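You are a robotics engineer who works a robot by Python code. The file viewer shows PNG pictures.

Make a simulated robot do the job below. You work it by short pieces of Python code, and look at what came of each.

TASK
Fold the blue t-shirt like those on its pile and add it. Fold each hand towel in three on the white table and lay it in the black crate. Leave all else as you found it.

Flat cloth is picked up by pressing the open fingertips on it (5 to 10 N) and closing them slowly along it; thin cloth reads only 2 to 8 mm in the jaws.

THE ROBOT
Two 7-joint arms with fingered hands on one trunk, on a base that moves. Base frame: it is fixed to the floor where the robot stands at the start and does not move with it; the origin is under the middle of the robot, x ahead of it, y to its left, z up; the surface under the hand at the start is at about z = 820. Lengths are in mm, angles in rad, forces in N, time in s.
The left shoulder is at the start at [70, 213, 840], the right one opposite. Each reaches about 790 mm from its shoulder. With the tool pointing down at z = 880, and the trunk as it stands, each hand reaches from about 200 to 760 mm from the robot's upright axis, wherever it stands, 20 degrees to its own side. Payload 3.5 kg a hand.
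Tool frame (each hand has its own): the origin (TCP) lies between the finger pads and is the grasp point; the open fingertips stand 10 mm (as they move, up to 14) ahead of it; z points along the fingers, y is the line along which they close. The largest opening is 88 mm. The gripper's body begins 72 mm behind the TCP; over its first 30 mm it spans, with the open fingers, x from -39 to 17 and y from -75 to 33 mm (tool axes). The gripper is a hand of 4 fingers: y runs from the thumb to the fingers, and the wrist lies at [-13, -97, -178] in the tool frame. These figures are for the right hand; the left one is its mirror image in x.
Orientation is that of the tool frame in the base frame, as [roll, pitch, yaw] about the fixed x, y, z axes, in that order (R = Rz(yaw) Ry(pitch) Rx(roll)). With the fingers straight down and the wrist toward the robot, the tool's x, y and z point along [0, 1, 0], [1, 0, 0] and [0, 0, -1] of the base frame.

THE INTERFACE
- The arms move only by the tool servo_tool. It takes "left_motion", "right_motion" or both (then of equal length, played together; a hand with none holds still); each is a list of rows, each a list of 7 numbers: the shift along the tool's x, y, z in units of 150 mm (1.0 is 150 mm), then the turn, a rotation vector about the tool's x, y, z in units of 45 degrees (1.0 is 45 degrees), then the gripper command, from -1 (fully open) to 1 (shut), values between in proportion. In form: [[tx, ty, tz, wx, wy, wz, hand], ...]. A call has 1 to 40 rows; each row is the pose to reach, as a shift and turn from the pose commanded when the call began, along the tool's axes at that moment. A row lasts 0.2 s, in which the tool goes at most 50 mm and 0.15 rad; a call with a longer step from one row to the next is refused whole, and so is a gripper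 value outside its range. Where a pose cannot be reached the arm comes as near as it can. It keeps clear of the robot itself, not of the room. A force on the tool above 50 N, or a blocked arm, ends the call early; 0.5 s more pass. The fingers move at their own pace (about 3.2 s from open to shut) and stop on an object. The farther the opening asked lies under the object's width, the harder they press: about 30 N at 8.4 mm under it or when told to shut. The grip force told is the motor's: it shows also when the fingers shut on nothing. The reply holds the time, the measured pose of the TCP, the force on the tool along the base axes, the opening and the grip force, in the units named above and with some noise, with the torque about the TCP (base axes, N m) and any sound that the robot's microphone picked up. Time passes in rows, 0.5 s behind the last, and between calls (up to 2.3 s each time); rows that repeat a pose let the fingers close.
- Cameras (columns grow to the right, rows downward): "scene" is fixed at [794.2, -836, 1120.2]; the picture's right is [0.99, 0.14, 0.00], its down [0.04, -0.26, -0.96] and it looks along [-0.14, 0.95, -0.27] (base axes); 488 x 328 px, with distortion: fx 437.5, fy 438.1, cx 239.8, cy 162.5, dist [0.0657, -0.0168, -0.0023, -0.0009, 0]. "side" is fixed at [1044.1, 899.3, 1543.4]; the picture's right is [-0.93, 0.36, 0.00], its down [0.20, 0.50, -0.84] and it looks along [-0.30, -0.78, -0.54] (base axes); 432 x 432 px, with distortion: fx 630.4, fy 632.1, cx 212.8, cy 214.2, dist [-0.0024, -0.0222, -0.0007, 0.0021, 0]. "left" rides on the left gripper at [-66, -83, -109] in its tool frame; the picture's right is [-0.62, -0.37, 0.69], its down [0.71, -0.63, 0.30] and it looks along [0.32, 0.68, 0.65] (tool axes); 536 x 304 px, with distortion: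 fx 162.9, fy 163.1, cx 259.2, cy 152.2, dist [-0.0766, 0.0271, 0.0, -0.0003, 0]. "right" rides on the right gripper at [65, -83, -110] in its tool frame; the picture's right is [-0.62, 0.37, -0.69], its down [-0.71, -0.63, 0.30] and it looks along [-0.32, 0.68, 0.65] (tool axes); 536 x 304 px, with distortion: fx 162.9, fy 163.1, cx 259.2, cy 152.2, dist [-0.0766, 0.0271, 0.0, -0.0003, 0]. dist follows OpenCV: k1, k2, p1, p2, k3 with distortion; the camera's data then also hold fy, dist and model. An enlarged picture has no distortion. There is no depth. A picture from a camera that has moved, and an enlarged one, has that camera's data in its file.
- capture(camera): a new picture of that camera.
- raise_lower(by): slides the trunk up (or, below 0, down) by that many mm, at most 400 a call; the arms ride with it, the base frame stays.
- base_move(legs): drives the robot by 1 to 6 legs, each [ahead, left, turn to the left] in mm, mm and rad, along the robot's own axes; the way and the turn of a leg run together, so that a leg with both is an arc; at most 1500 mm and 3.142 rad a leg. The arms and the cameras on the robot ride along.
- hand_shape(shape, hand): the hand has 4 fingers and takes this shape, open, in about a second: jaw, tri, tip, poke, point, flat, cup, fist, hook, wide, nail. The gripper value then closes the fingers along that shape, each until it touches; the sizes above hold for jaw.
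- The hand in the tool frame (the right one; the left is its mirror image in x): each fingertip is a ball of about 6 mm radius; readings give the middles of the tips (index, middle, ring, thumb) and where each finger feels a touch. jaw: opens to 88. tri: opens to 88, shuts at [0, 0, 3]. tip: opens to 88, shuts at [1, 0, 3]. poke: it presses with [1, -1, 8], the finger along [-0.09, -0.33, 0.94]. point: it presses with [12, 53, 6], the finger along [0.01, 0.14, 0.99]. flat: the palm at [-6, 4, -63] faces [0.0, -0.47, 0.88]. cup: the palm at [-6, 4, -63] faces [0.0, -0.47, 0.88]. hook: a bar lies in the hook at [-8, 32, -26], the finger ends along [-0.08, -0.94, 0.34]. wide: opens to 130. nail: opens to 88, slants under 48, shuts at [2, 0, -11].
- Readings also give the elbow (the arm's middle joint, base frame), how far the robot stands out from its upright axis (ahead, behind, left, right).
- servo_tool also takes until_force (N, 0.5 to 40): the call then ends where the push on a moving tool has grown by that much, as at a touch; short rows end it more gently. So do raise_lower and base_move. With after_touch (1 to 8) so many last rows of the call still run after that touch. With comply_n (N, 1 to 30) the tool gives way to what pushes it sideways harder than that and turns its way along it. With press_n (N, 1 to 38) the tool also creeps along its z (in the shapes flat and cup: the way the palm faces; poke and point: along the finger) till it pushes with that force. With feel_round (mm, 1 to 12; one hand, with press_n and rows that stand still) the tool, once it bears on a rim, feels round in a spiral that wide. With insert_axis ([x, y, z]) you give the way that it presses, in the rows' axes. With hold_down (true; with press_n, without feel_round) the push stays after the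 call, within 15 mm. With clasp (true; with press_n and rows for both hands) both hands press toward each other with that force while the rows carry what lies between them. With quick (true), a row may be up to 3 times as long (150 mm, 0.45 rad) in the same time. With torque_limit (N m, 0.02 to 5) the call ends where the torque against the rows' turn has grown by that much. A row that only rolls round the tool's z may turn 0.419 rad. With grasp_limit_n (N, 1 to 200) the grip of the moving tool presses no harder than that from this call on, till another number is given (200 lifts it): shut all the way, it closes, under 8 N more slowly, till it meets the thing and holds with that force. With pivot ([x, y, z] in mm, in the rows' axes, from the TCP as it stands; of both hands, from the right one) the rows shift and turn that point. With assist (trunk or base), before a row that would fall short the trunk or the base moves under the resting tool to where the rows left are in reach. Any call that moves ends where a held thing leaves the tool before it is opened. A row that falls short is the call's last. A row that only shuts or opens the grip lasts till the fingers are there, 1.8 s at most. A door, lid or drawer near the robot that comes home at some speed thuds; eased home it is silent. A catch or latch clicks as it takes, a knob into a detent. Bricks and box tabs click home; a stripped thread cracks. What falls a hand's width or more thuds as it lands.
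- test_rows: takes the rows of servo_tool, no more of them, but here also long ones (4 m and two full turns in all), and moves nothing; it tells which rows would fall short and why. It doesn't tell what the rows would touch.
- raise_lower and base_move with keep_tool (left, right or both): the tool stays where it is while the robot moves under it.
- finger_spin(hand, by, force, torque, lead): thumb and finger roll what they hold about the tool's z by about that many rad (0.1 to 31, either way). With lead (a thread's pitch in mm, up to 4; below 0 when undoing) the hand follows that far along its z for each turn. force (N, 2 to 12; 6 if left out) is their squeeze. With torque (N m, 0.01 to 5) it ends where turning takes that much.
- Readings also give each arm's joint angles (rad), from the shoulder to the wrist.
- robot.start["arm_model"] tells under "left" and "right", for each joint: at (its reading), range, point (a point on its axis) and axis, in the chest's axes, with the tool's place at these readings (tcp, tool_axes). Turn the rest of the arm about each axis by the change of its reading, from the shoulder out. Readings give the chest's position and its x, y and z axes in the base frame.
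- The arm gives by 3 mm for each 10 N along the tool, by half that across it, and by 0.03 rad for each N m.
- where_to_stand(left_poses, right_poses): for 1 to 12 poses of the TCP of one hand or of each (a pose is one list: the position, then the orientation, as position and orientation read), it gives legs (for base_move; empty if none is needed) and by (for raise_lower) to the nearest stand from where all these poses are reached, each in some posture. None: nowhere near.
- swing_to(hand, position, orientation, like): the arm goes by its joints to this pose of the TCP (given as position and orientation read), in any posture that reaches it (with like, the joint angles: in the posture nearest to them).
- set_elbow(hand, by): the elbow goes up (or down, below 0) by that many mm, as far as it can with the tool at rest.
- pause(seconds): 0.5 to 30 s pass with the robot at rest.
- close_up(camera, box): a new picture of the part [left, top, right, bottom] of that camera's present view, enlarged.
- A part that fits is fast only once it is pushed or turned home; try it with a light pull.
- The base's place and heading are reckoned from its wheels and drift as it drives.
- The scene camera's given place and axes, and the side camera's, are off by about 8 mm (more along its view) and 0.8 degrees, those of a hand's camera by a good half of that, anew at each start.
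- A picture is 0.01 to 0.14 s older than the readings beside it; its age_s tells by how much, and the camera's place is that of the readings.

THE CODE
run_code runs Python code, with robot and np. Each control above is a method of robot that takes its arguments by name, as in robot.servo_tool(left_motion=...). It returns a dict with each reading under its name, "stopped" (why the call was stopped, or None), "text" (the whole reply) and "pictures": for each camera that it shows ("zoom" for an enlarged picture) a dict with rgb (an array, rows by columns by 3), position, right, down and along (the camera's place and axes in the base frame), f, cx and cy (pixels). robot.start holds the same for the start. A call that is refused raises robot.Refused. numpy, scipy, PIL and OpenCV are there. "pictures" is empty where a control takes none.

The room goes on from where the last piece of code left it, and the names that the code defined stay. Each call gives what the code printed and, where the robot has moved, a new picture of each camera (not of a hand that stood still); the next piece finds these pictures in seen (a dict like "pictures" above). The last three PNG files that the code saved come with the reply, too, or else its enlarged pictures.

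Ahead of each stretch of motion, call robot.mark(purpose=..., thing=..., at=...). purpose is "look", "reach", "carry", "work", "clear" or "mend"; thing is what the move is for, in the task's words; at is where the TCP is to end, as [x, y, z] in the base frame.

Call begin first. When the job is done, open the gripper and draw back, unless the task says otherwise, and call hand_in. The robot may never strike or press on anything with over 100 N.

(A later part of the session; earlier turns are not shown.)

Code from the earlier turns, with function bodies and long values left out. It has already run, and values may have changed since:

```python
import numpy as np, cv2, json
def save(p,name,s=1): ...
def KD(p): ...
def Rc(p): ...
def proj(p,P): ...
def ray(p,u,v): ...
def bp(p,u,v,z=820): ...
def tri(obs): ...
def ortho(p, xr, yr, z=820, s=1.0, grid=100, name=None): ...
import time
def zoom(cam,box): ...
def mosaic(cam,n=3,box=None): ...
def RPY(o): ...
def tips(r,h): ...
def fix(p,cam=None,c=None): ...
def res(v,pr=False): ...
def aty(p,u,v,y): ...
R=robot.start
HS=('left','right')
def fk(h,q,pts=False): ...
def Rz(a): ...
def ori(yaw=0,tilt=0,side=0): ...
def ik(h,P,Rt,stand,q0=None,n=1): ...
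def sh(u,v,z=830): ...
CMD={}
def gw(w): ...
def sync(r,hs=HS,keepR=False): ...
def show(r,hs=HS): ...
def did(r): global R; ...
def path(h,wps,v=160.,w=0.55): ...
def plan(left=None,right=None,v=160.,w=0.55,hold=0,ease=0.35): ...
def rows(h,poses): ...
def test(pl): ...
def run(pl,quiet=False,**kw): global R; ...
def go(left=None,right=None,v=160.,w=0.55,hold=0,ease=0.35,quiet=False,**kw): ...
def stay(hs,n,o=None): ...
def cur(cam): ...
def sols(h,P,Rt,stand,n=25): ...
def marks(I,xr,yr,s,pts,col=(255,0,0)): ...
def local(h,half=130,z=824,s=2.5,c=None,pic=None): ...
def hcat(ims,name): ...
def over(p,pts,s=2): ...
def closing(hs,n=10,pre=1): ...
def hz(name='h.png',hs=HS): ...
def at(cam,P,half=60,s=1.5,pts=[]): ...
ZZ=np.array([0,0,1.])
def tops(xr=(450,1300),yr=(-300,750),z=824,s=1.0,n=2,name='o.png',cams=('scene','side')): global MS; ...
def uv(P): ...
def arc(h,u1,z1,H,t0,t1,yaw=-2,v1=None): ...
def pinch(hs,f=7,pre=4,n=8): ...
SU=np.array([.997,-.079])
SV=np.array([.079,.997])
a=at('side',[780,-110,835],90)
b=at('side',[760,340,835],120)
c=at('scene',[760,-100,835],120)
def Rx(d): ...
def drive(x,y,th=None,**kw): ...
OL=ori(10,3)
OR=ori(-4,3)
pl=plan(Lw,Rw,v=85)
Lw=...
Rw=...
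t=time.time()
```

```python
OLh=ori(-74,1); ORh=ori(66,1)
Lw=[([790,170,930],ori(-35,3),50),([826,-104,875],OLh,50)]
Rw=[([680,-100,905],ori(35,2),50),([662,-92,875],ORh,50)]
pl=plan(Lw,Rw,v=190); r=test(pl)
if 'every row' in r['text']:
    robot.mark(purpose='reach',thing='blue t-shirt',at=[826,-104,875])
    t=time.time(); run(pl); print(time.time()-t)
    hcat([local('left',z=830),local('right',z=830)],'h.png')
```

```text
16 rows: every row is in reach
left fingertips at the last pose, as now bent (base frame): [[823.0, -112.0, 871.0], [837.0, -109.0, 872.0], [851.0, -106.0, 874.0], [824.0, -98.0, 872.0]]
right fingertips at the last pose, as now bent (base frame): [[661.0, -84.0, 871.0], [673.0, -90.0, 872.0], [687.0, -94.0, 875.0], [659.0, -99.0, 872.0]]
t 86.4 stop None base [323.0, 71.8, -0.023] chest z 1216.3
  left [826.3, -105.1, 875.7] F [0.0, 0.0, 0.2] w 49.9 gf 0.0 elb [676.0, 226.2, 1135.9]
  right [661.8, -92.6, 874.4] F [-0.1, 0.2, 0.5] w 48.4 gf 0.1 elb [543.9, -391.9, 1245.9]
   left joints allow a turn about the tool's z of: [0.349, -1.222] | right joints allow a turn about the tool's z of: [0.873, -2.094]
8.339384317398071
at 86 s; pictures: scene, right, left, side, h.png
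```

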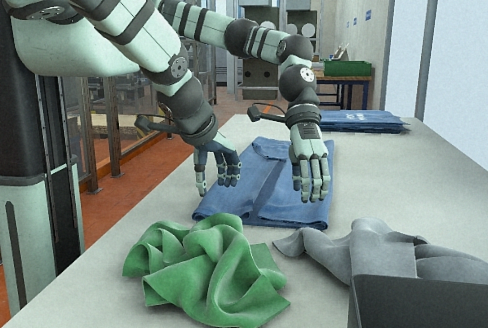

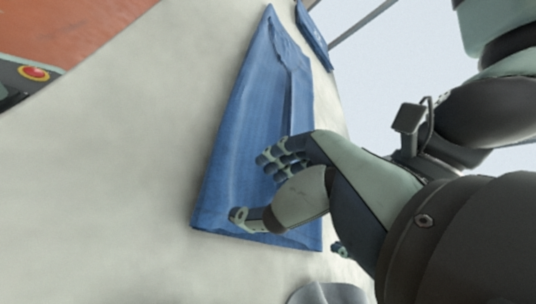

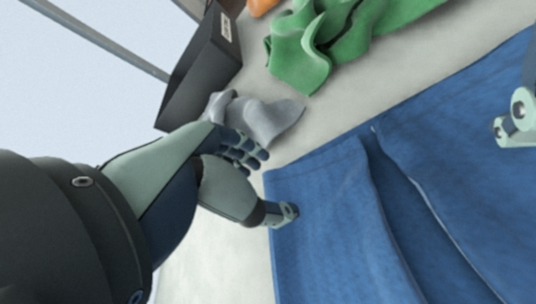

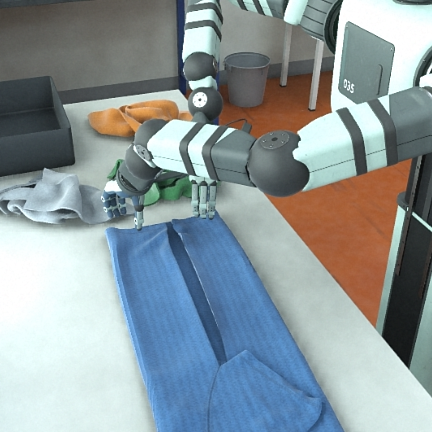

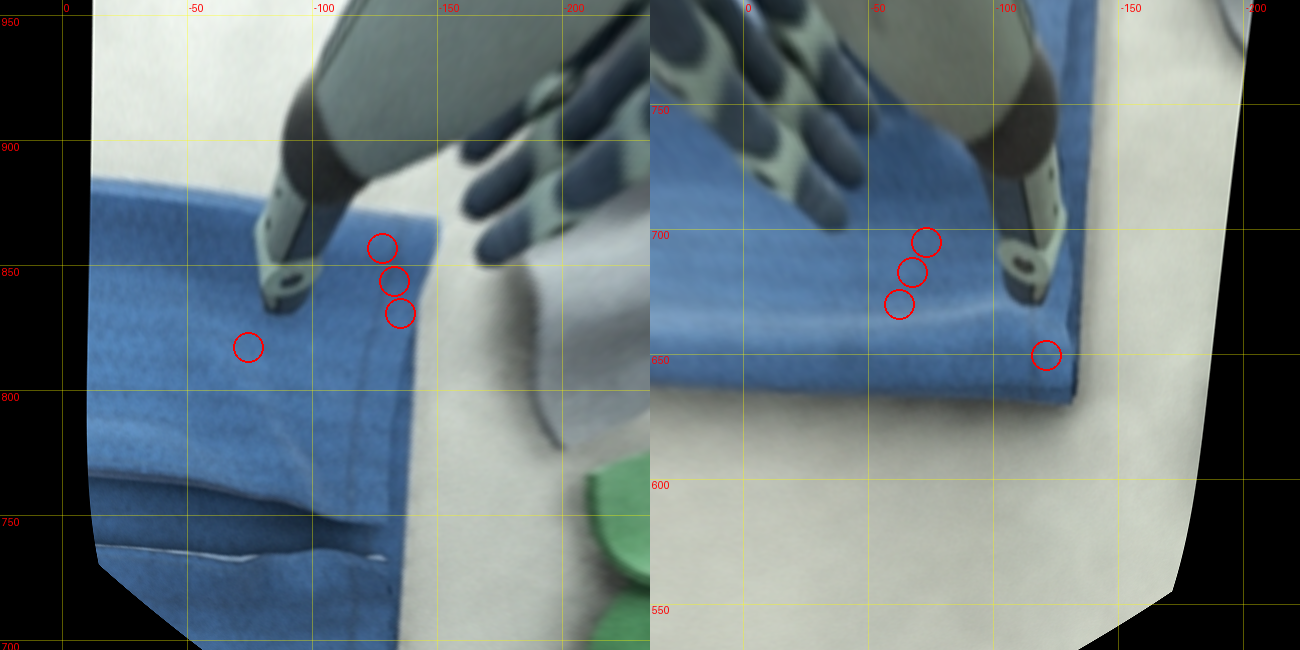

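```python
def pinch(hs,f=8,pre=4,n=10,lim=14,to=None):
    r=run(stay(hs,pre),quiet=True,press_n=f)
    if min(r[h+'_wrist_force'][2] for h in hs)<4: r=run(stay(hs,3),quiet=True,press_n=f)
    print('pressed',[(r[h+'_position'],r[h+'_wrist_force']) for h in hs])
    r=run(closing(hs,n,pre=0),press_n=f,grasp_limit_n=lim); print([r[h+'_fingertips'] for h in hs]); return r
robot.mark(purpose='reach',thing='blue t-shirt',at=[826,-100,835])
t=time.time(); go([([826,-100,841],OLh,50)],[([662,-92,841],ORh,50)],v=70,quiet=True)
pinch(HS); print(time.time()-t)
a=at('scene',[745,-110,850],150); b=at('side',[745,-110,850],150)
hcat([over(a,[],1.8),over(b,[],1.3)],'h2.png'); hz()
```

```text
pressed [([826.3, -100.6, 833.3], [0.6, 0.7, 7.7]), ([662.7, -91.6, 833.5], [-0.7, -0.8, 7.9])]
t 94.2 stop None base [323.0, 71.8, -0.023] chest z 1216.3
  left [826.7, -101.3, 832.4] F [-0.5, -0.4, 7.9] w 12.2 gf 14.2 elb [669.0, 219.2, 1117.0]
  right [663.6, -90.2, 833.0] F [0.7, 0.8, 8.4] w 10.0 gf 14.4 elb [564.0, -380.0, 1221.0]
   left joints allow a turn about the tool's z of: [0.349, -1.396] | right joints allow a turn about the tool's z of: [0.873, -2.094]
[[[-5.0, 11.2, 1.6], [9.3, 10.2, 3.1], [22.6, 8.6, 1.0], [-1.2, -4.8, -0.6]], [[5.1, 11.3, 3.3], [-10.5, 11.5, 3.0], [-24.8, 8.9, 1.9], [0.1, -4.7, 1.0]]]
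194.4753828048706
at 94 s; pictures: scene, right, left, side, h2.png, h.png
```

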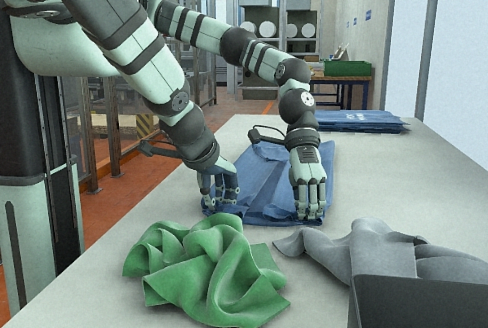

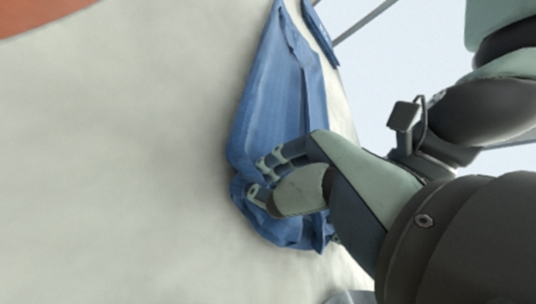

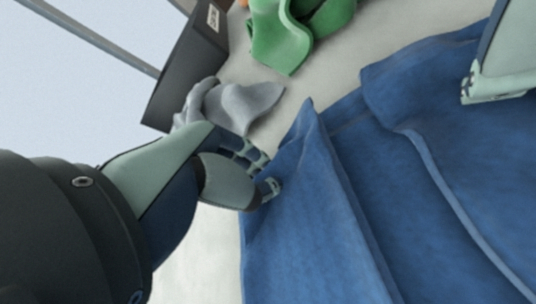

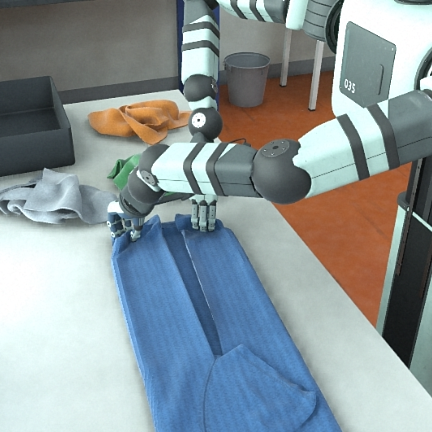

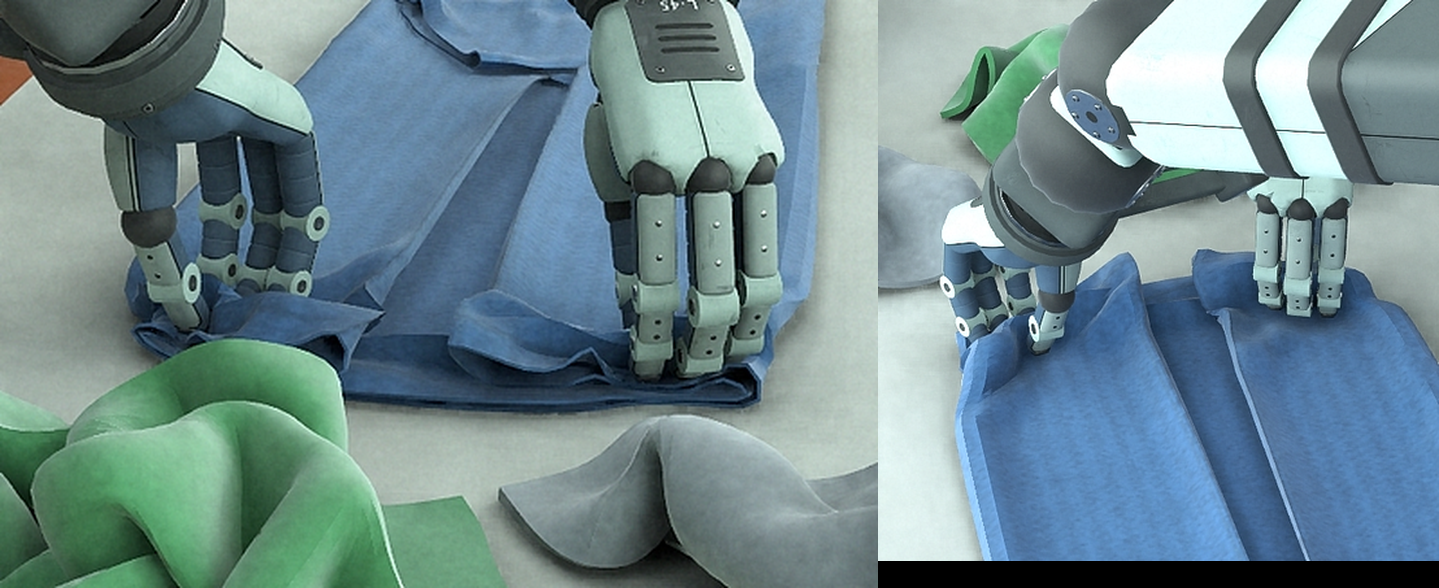

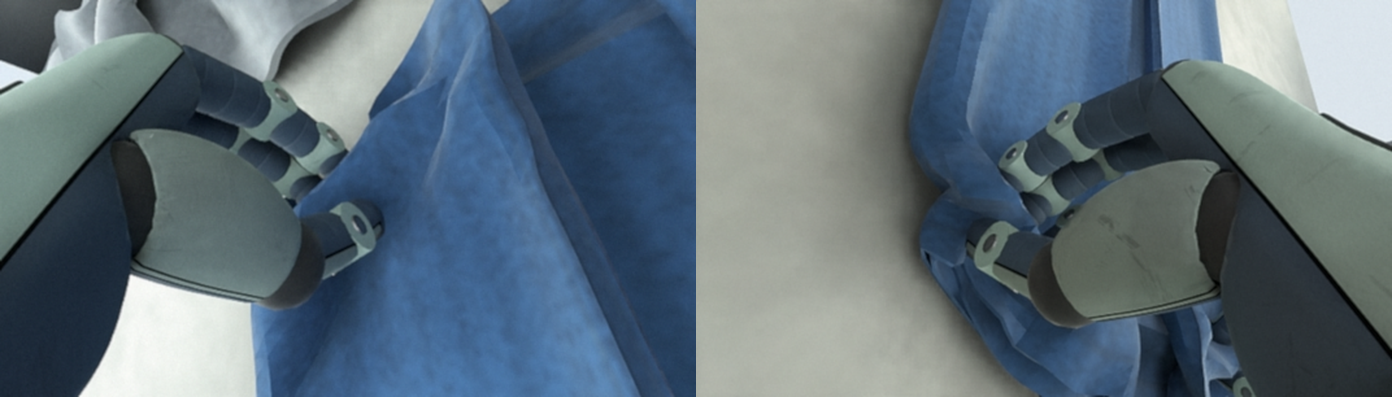

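```python
V3=np.r_[SV,0]; U3=np.r_[SU,0]
pL=CMD['left'][0].copy(); pR=CMD['right'][0].copy(); pL[2]=pR[2]=832
def half(p,o,du): return [(p+12*V3+35*ZZ,Rx(-2)@o,0),(p+75*V3+115*ZZ+du*U3,Rx(-8)@o,0),(p+170*V3+172*ZZ+du*U3,Rx(-14)@o,0)]
Lw=half(pL,OLh,3); Rw=half(pR,ORh,-3)
pl=plan(Lw,Rw,v=130); r=test(pl)
if 'every row' in r['text']:
    robot.mark(purpose='work',thing='blue t-shirt',at=(pL+554*V3+30*ZZ).round().tolist())
    t=time.time(); run(pl); print(time.time()-t)
    a=at('scene',[760,70,930],200); b=at('side',[760,70,930],200)
    hcat([over(a,[],1.8),over(b,[],1.3)],'h2.png')
```

```text
10 rows: every row is in reach
left fingertips at the last pose, as now bent (base frame): [[840.0, 57.0, 1003.0], [854.0, 60.0, 1002.0], [867.0, 66.0, 1002.0], [840.0, 73.0, 1001.0]]
right fingertips at the last pose, as now bent (base frame): [[672.0, 89.0, 997.0], [686.0, 83.0, 998.0], [698.0, 76.0, 1002.0], [670.0, 73.0, 1002.0]]
t 97.4 stop None base [323.0, 71.8, -0.023] chest z 1217.4
  left [841.8, 68.9, 1002.3] F [-0.8, 0.2, 0.0] w 9.8 gf 13.9 elb [654.0, 423.9, 1171.1]
  right [672.6, 77.3, 1001.9] F [1.1, -0.4, -0.6] w 9.2 gf 14.0 elb [624.1, -180.9, 1392.0]
   left joints allow a turn about the tool's z of: [2.618, -2.793] | right joints allow a turn about the tool's z of: [0.873, -1.92]
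81.25945258140564
at 98 s; pictures: scene, right, left, side, h2.png
```

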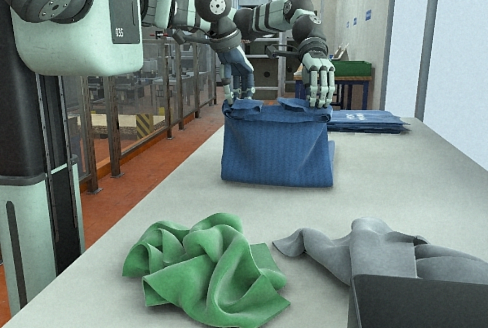

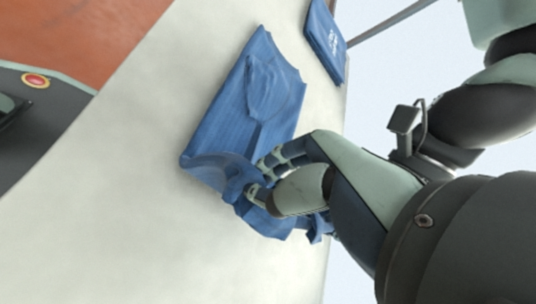

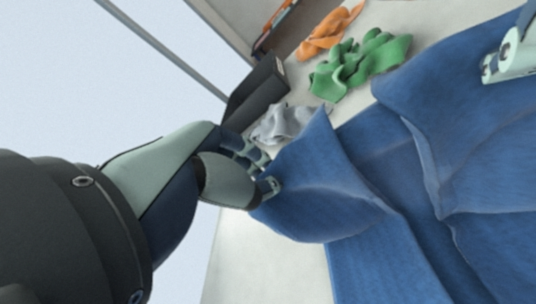

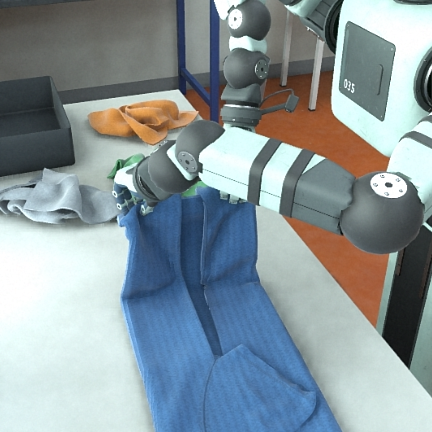

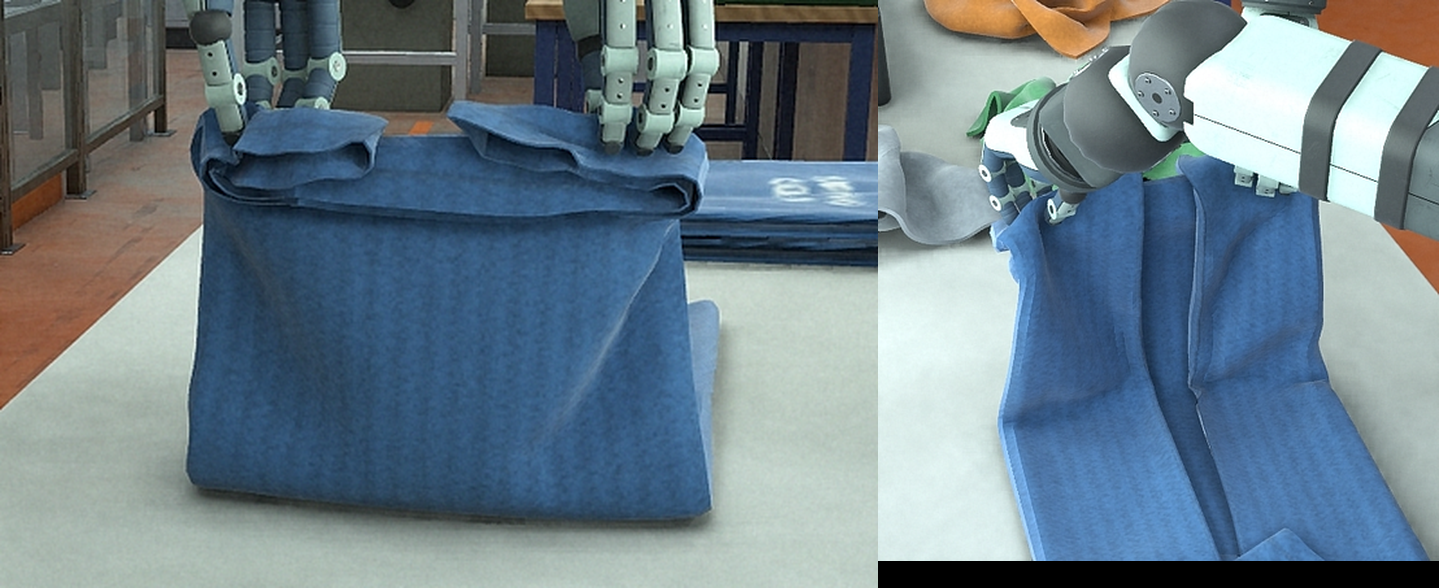

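```python
bx,by,_=R['robot x, y, heading']
t=time.time(); drive(bx+17,by+222); print(time.time()-t)
zr=fix(zoom('right',[200,0,380,150]),'right'); save(zr,'z1.png',2)
ortho(zr,(600,1300),(300,1100),z=826,s=1.2,grid=50,name='o1.png'); ortho(zr,(600,1300),(300,1100),z=860,s=1.2,grid=50,name='o2.png')
```

```text
t 100.2 stop None base [336.3, 288.2, -0.019] chest z 1217.4
  left [858.5, 289.6, 1002.4] F [-0.7, -0.1, -0.1] w 9.8 gf 14.0 elb [669.0, 644.1, 1171.0]
  right [689.4, 296.9, 1002.0] F [1.1, -0.2, -0.3] w 9.2 gf 14.2 elb [641.9, 39.0, 1392.0]
59.56429958343506
at 100 s; pictures: scene, right, left, side, z1.png, o1.png, o2.png
```

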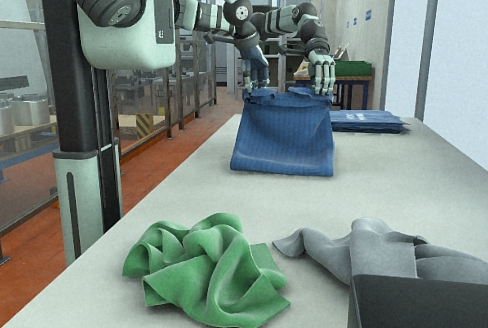

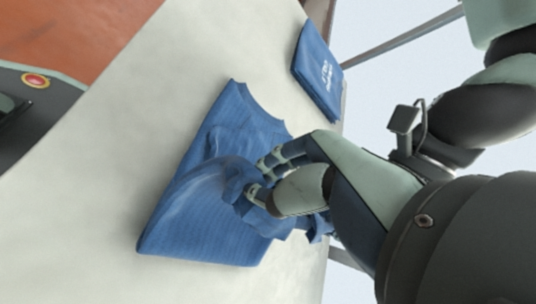

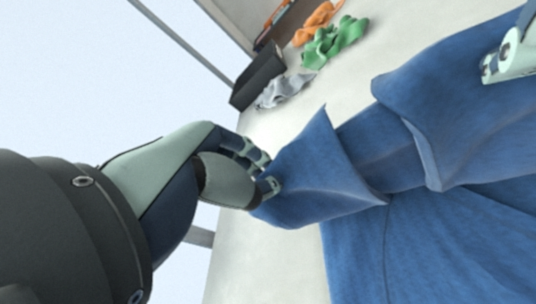

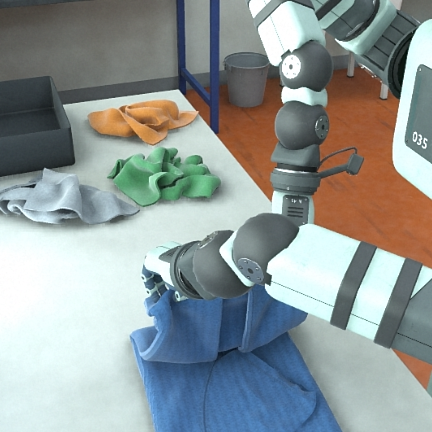

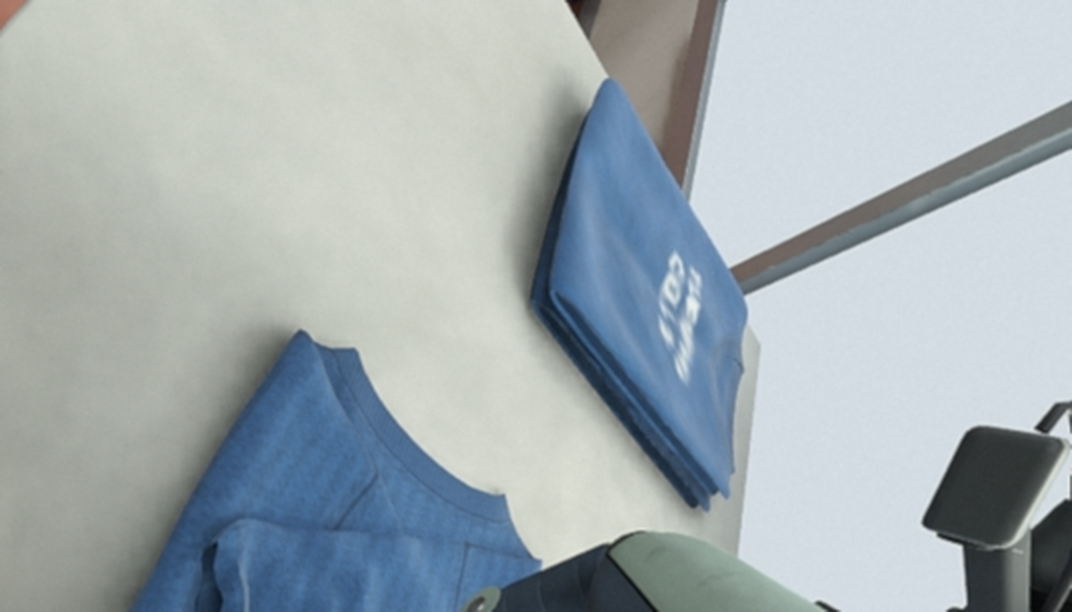

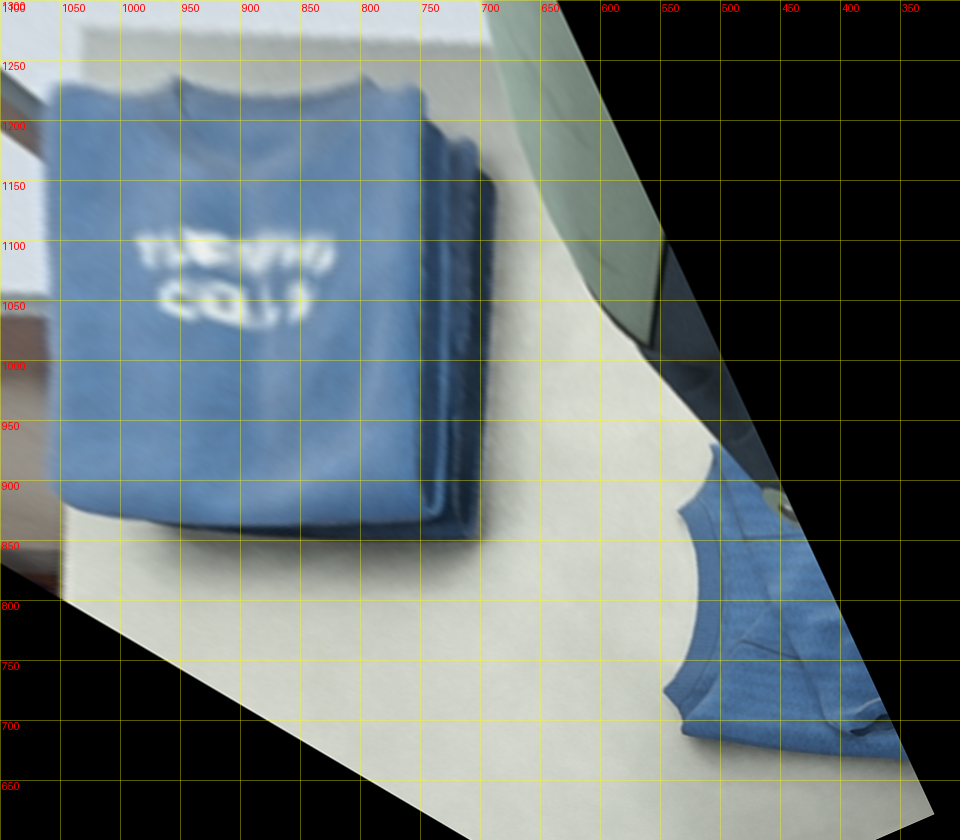

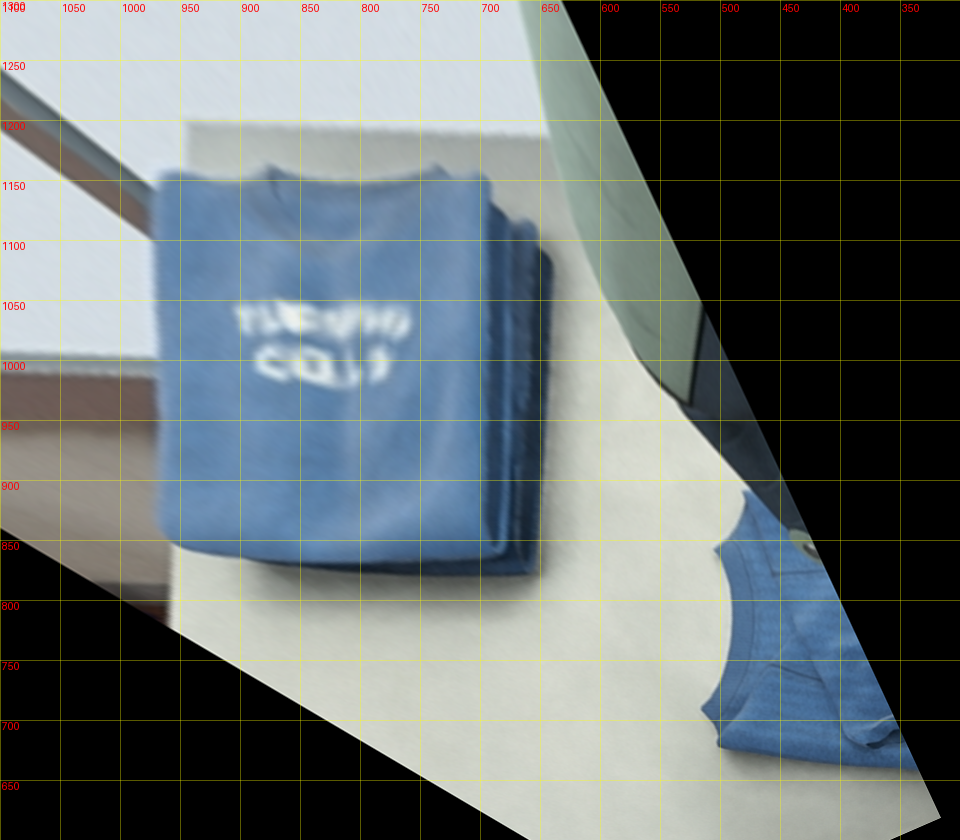

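```python
pL=CMD['left'][0].copy(); pR=CMD['right'][0].copy(); pL[2]=pR[2]=1002
def half2(p,o): return [(p+70*V3-35*ZZ,Rx(-22)@o,0),(p+130*V3-92*ZZ,Rx(-30)@o,0),(p+160*V3-132*ZZ,Rx(-35)@o,0)]
Lw=half2(pL,OLh); Rw=half2(pR,ORh)
pl=plan(Lw,Rw,v=110); r=test(pl); print(Lw[-1][0],Rw[-1][0])
if 'every row' in r['text']:
    t=time.time(); run(pl); print(time.time()-t)
    a=at('scene',[790,350,860],200); b=at('side',[780,300,850],200)
    hcat([over(a,[],1.8),over(b,[],1.3)],'h2.png'); tops(z=835,yr=(0,700))
```

```text
10 rows: right hand would fall short: row 8, 9, 10 (row 8: joint 2, 5 at its end (1 is at the shoulder); short by 7.0 mm and 0.017 rad; no clear posture reaches the last pose from here; it does with the base 71.0 mm ahead and 71.0 to the left; it does with the tool turned by [0.244, 0.07, -0.052] rad about the base axes; with assist the robot looks for a place from which the rows are in reach)
left fingertips at the last pose, as now bent (base frame): [[868.0, 437.0, 875.0], [883.0, 441.0, 873.0], [895.0, 448.0, 870.0], [868.0, 452.0, 867.0]]
right fingertips at the last pose, as now bent (base frame): [[702.0, 465.0, 861.0], [714.0, 459.0, 866.0], [727.0, 455.0, 871.0], [699.0, 452.0, 872.0]]
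[871.14 449.12 870.  ] [702.04 456.42 870.  ]
at 100 s; pictures: scene, side
```

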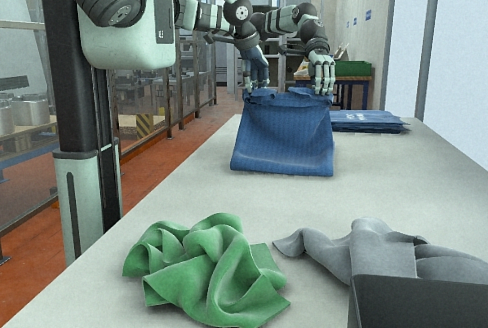

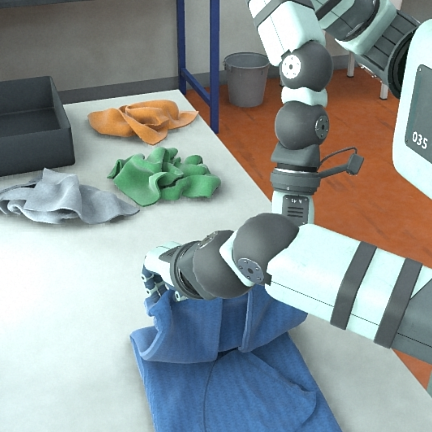

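```python
bx,by,_=R['robot x, y, heading']
t=time.time(); drive(bx+14,by+80,keep_tool='both'); print(time.time()-t)
pl=plan(Lw,Rw,v=110); r=test(pl)
if 'every row' in r['text']:
    t=time.time(); run(pl); print(time.time()-t)
    a=at('scene',[790,350,860],200); b=at('side',[780,300,850],200)
    hcat([over(a,[],1.8),over(b,[],1.3)],'h2.png'); tops(z=835,yr=(0,700))
```

```text
t 102.8 stop None base [352.5, 372.6, -0.018] chest z 1217.0
  left [858.9, 290.2, 1003.1] F [-0.7, 0.4, -0.1] w 9.8 gf 14.5 elb [705.9, 671.0, 1168.0]
  right [690.1, 297.3, 1002.0] F [1.2, -0.2, -0.6] w 9.2 gf 14.4 elb [628.9, 39.0, 1391.0]
65.39011907577515
10 rows: every row is in reach
left fingertips at the last pose, as now bent (base frame): [[868.0, 438.0, 875.0], [883.0, 442.0, 873.0], [895.0, 449.0, 869.0], [868.0, 453.0, 867.0]]
right fingertips at the last pose, as now bent (base frame): [[702.0, 466.0, 861.0], [714.0, 460.0, 866.0], [727.0, 456.0, 872.0], [699.0, 453.0, 872.0]]
t 106.2 stop None base [352.5, 372.6, -0.018] chest z 1217.4
  left [871.0, 450.0, 869.6] F [-0.7, -0.5, -0.2] w 9.7 gf 13.8 elb [625.0, 758.9, 1084.1]
  right [702.4, 457.7, 869.7] F [1.4, -1.1, -1.3] w 9.0 gf 13.8 elb [689.1, 281.0, 1238.0]
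   left joints allow a turn about the tool's z of: [2.443, -3.316] | right joints allow a turn about the tool's z of: [0.175, -0.873]
100.78729963302612
at 107 s; pictures: scene, right, left, side, h2.png, o_scene.png, o_side.png
```

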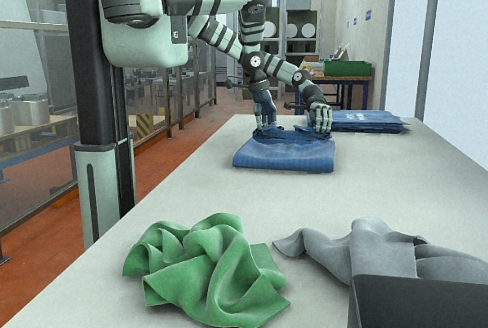

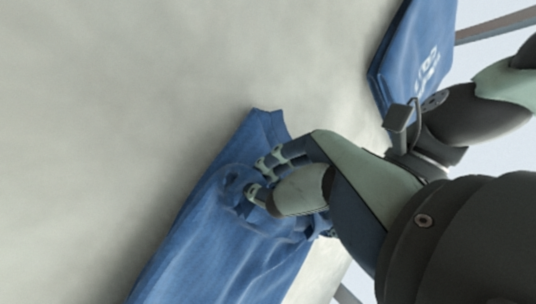

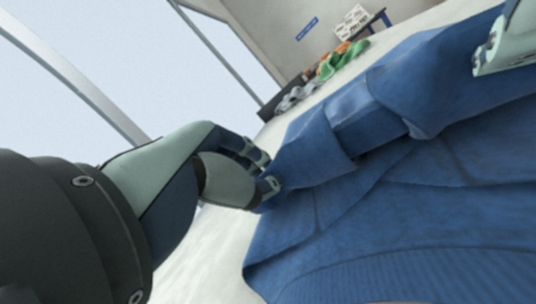

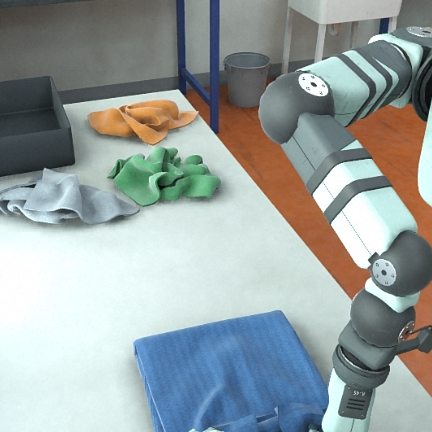

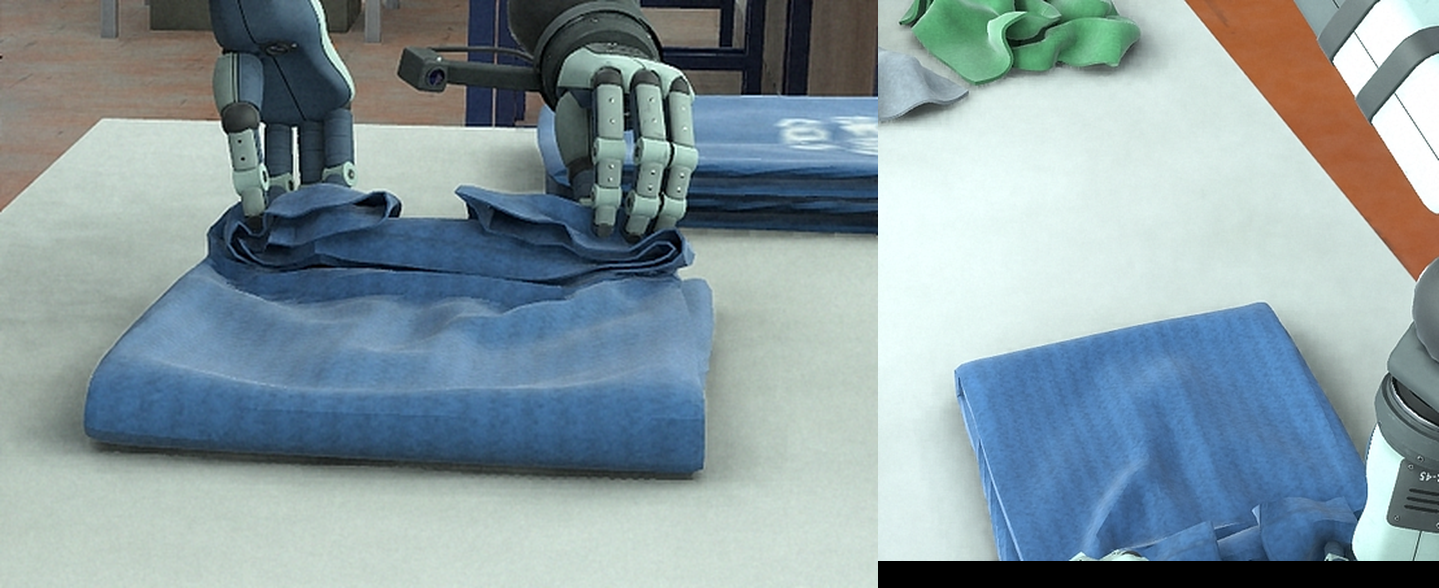

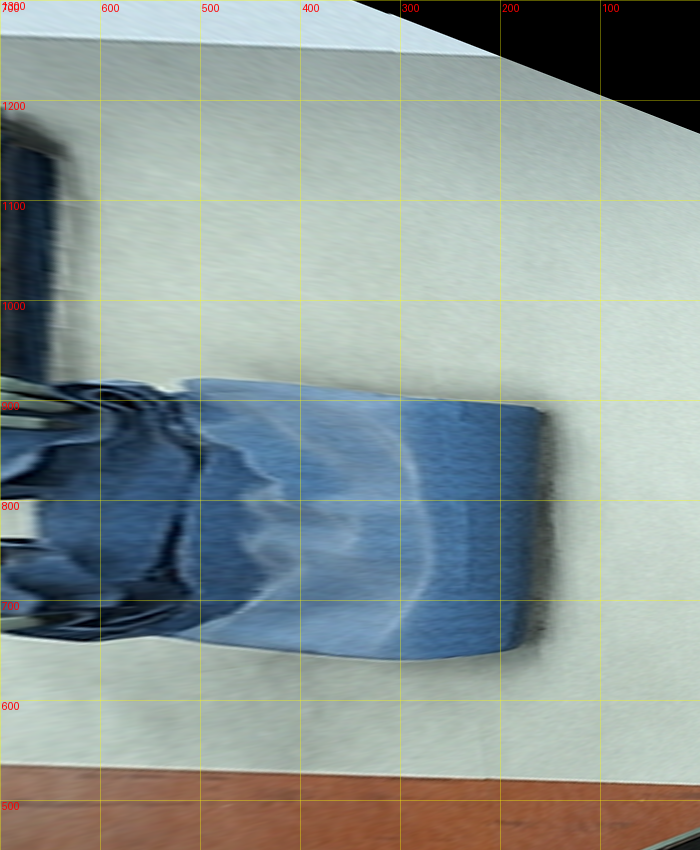

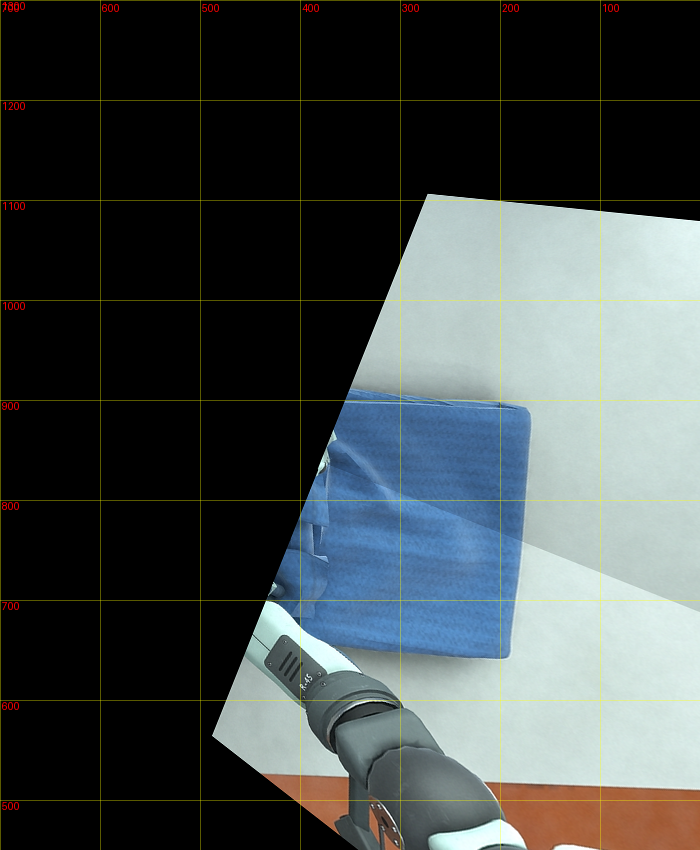

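```python
robot.mark(purpose='clear',thing='blue t-shirt',at=[873,470,920])
pL=CMD['left'][0].copy(); pR=CMD['right'][0].copy()
t=time.time(); run(stay(HS,4,36),quiet=True)
Lw=[(pL+28*V3+18*ZZ,Rx(-32)@OLh,36),(pL+25*V3+58*ZZ,Rx(-20)@OLh,36)]; Rw=[(pR+28*V3+18*ZZ,Rx(-32)@ORh,36),(pR+25*V3+58*ZZ,Rx(-20)@ORh,36)]
pl=plan(Lw,Rw,v=90); r=test(pl); run(pl); print(time.time()-t)
a=at('scene',[790,420,860],170); b=at('side',[780,350,850],150)
hcat([over(a,[],1.8),over(b,[],1.3)],'h2.png'); hcat([local('left',z=850,half=160,s=2,c=[830,430]),local('right',z=850,half=160,s=2,c=[740,430])],'h.png')
```

```text
5 rows: every row is in reach
left fingertips at the last pose, as now bent (base frame): [[875.0, 451.0, 934.0], [888.0, 454.0, 932.0], [902.0, 459.0, 934.0], [866.0, 497.0, 917.0]]
right fingertips at the last pose, as now bent (base frame): [[709.0, 504.0, 917.0], [722.0, 499.0, 919.0], [735.0, 495.0, 925.0], [695.0, 460.0, 933.0]]
t 111.2 stop None base [352.5, 372.6, -0.018] chest z 1217.5
  left [873.4, 473.7, 928.0] F [-0.1, 0.1, 0.1] w 35.6 gf 0.1 elb [633.0, 783.2, 1144.1]
  right [704.1, 481.9, 928.5] F [0.4, -0.4, -0.7] w 33.8 gf 0.1 elb [704.0, 227.9, 1270.0]
   left joints allow a turn about the tool's z of: [2.618, -3.316] | right joints allow a turn about the tool's z of: [0.524, -1.222]
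85.10789728164673
at 111 s; pictures: scene, right, left, side, h2.png, h.png
```

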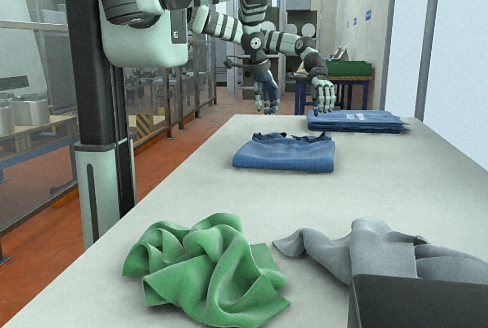

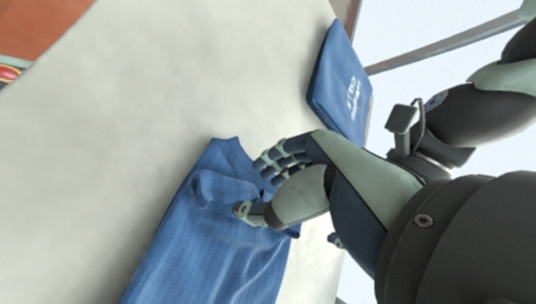

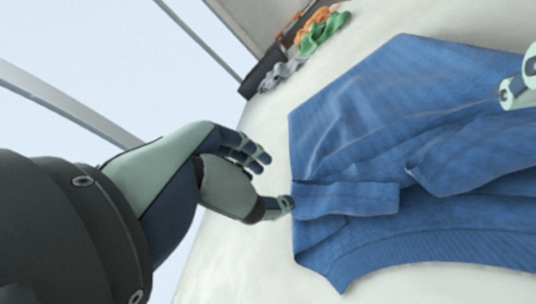

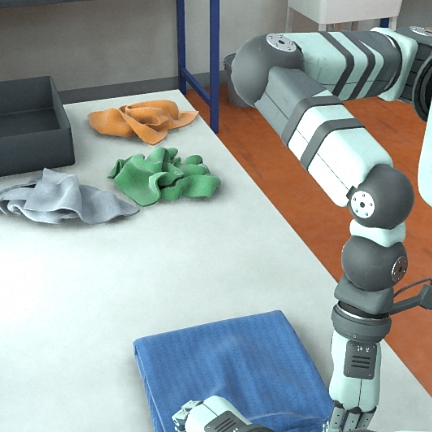

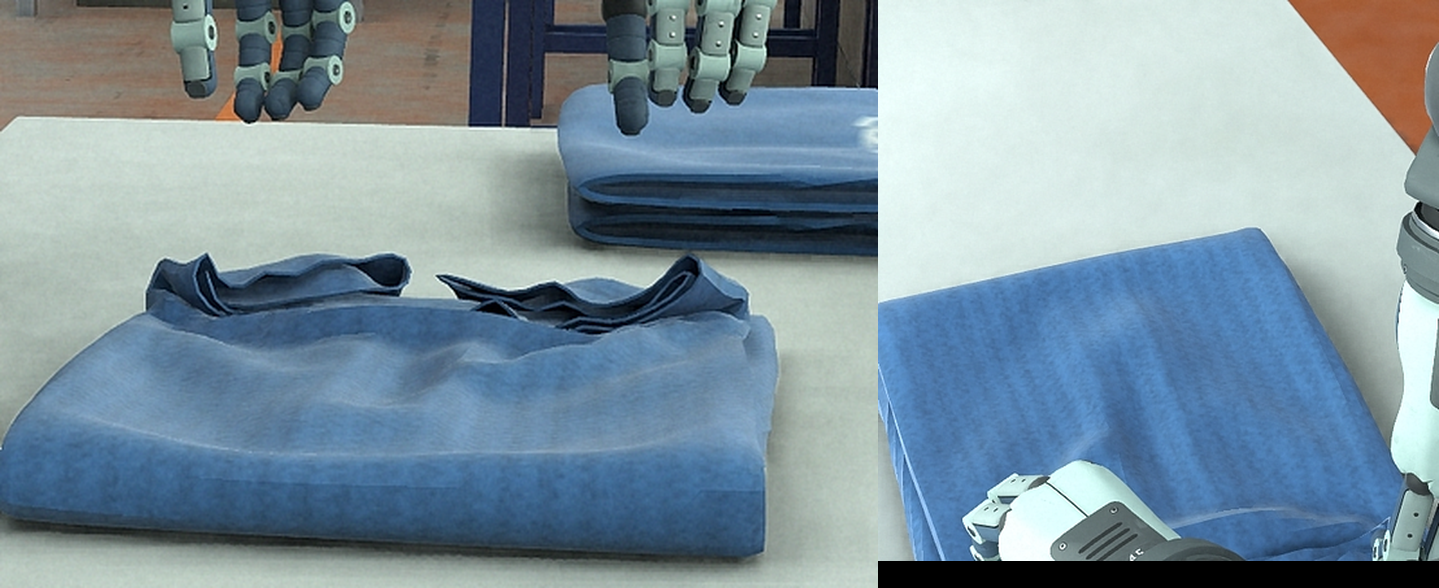

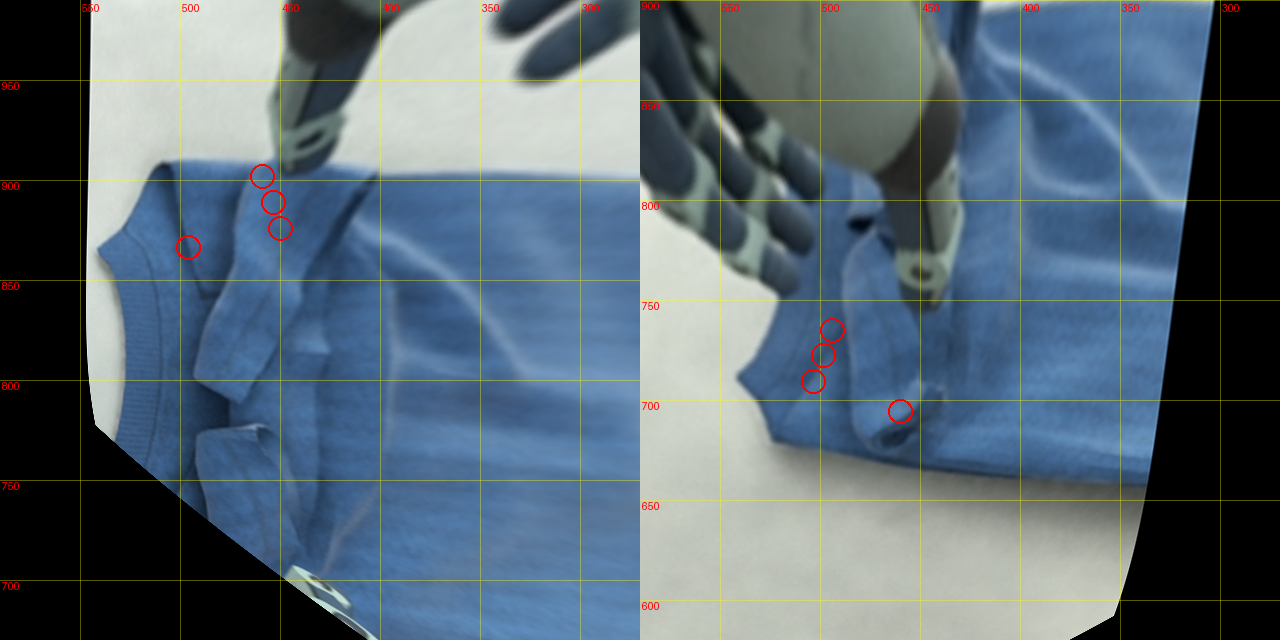

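```python
for n,(u,v,y) in dict(top_mid=(380,308,400),top_near=(200,322,400),top_far=(690,325,390),curl_near=(205,255,445),curl_mid=(320,258,460),curl_far=(690,258,425),far_low=(570,328,425),foldtop=(400,455,215)).items(): print(n,aty(a,u/1.8,v/1.8,y).round())
OLb=ori(-74,0); ORb=ori(66,0)
Lw=[([858,420,910],Rx(-8)@OLb,2),([852,372,882],OLb,2),([852,380,858],OLb,2),([858,450,856],OLb,2),([864,525,853],OLb,2),([864,535,900],OLb,2)]
Rw=[([708,435,910],Rx(-8)@ORb,2),([702,390,882],ORb,2),([702,398,858],ORb,2),([708,465,856],ORb,2),([714,538,853],ORb,2),([714,548,900],ORb,2)]
pl=plan(Lw,Rw,v=90); r=test(pl)
```

```text
top_mid [768. 400. 858.]
top_near [700. 400. 851.]
top_far [883. 390. 857.]
curl_near [698. 445. 868.]
curl_mid [742. 460. 865.]
curl_far [884. 425. 876.]
far_low [840. 425. 847.]
foldtop [780. 215. 850.]
19 rows: every row is in reach
left fingertips at the last pose, as now bent (base frame): [[866.0, 512.0, 897.0], [879.0, 515.0, 896.0], [893.0, 519.0, 900.0], [857.0, 560.0, 898.0]]
right fingertips at the last pose, as now bent (base frame): [[720.0, 573.0, 896.0], [732.0, 568.0, 896.0], [745.0, 562.0, 900.0], [705.0, 526.0, 897.0]]
at 111 s; pictures: scene, side
```

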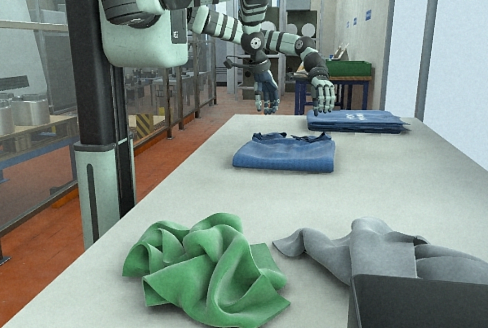

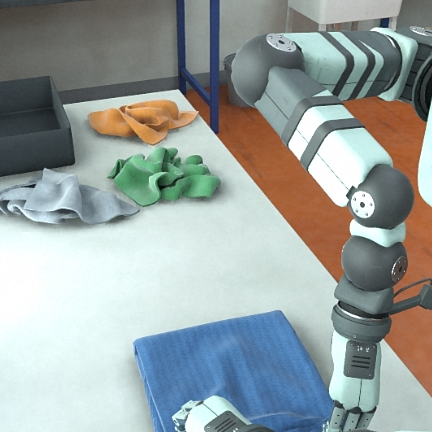

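```python
robot.mark(purpose='mend',thing='blue t-shirt',at=[864,525,853])
Lw=[([862,425,912],Rx(-8)@OLb,2),([856,378,884],OLb,2),([856,386,860],OLb,2),([861,450,856],OLb,2),([866,520,852],OLb,2),([866,528,905],OLb,2)]
Rw=[([706,440,912],Rx(-8)@ORb,2),([698,398,884],ORb,2),([698,406,859],ORb,2),([703,468,856],ORb,2),([708,535,852],ORb,2),([708,543,905],ORb,2)]
t=time.time(); go(Lw,Rw,v=90); print(time.time()-t)
a=at('scene',[790,420,860],170); b=at('side',[780,300,850],170)
hcat([over(a,[],1.8),over(b,[],1.3)],'h2.png'); hcat([local('left',z=845,half=160,s=2,c=[800,430]),local('right',z=845,half=160,s=2,c=[760,480])],'h.png')
```

```text
t 115.9 stop None base [352.5, 372.6, -0.018] chest z 1217.0
  left [865.9, 529.0, 905.3] F [0.2, 0.0, 0.0] w 1.4 gf 0.0 elb [641.9, 782.2, 1170.9]
  right [708.3, 543.4, 905.4] F [0.2, 0.1, 0.2] w 2.2 gf 0.1 elb [713.9, 195.0, 1196.0]
   left joints allow a turn about the tool's z of: [2.618, -3.142] | right joints allow a turn about the tool's z of: [0.698, -1.396]
50.171706676483154
at 116 s; pictures: scene, right, left, side, h2.png, h.png
```

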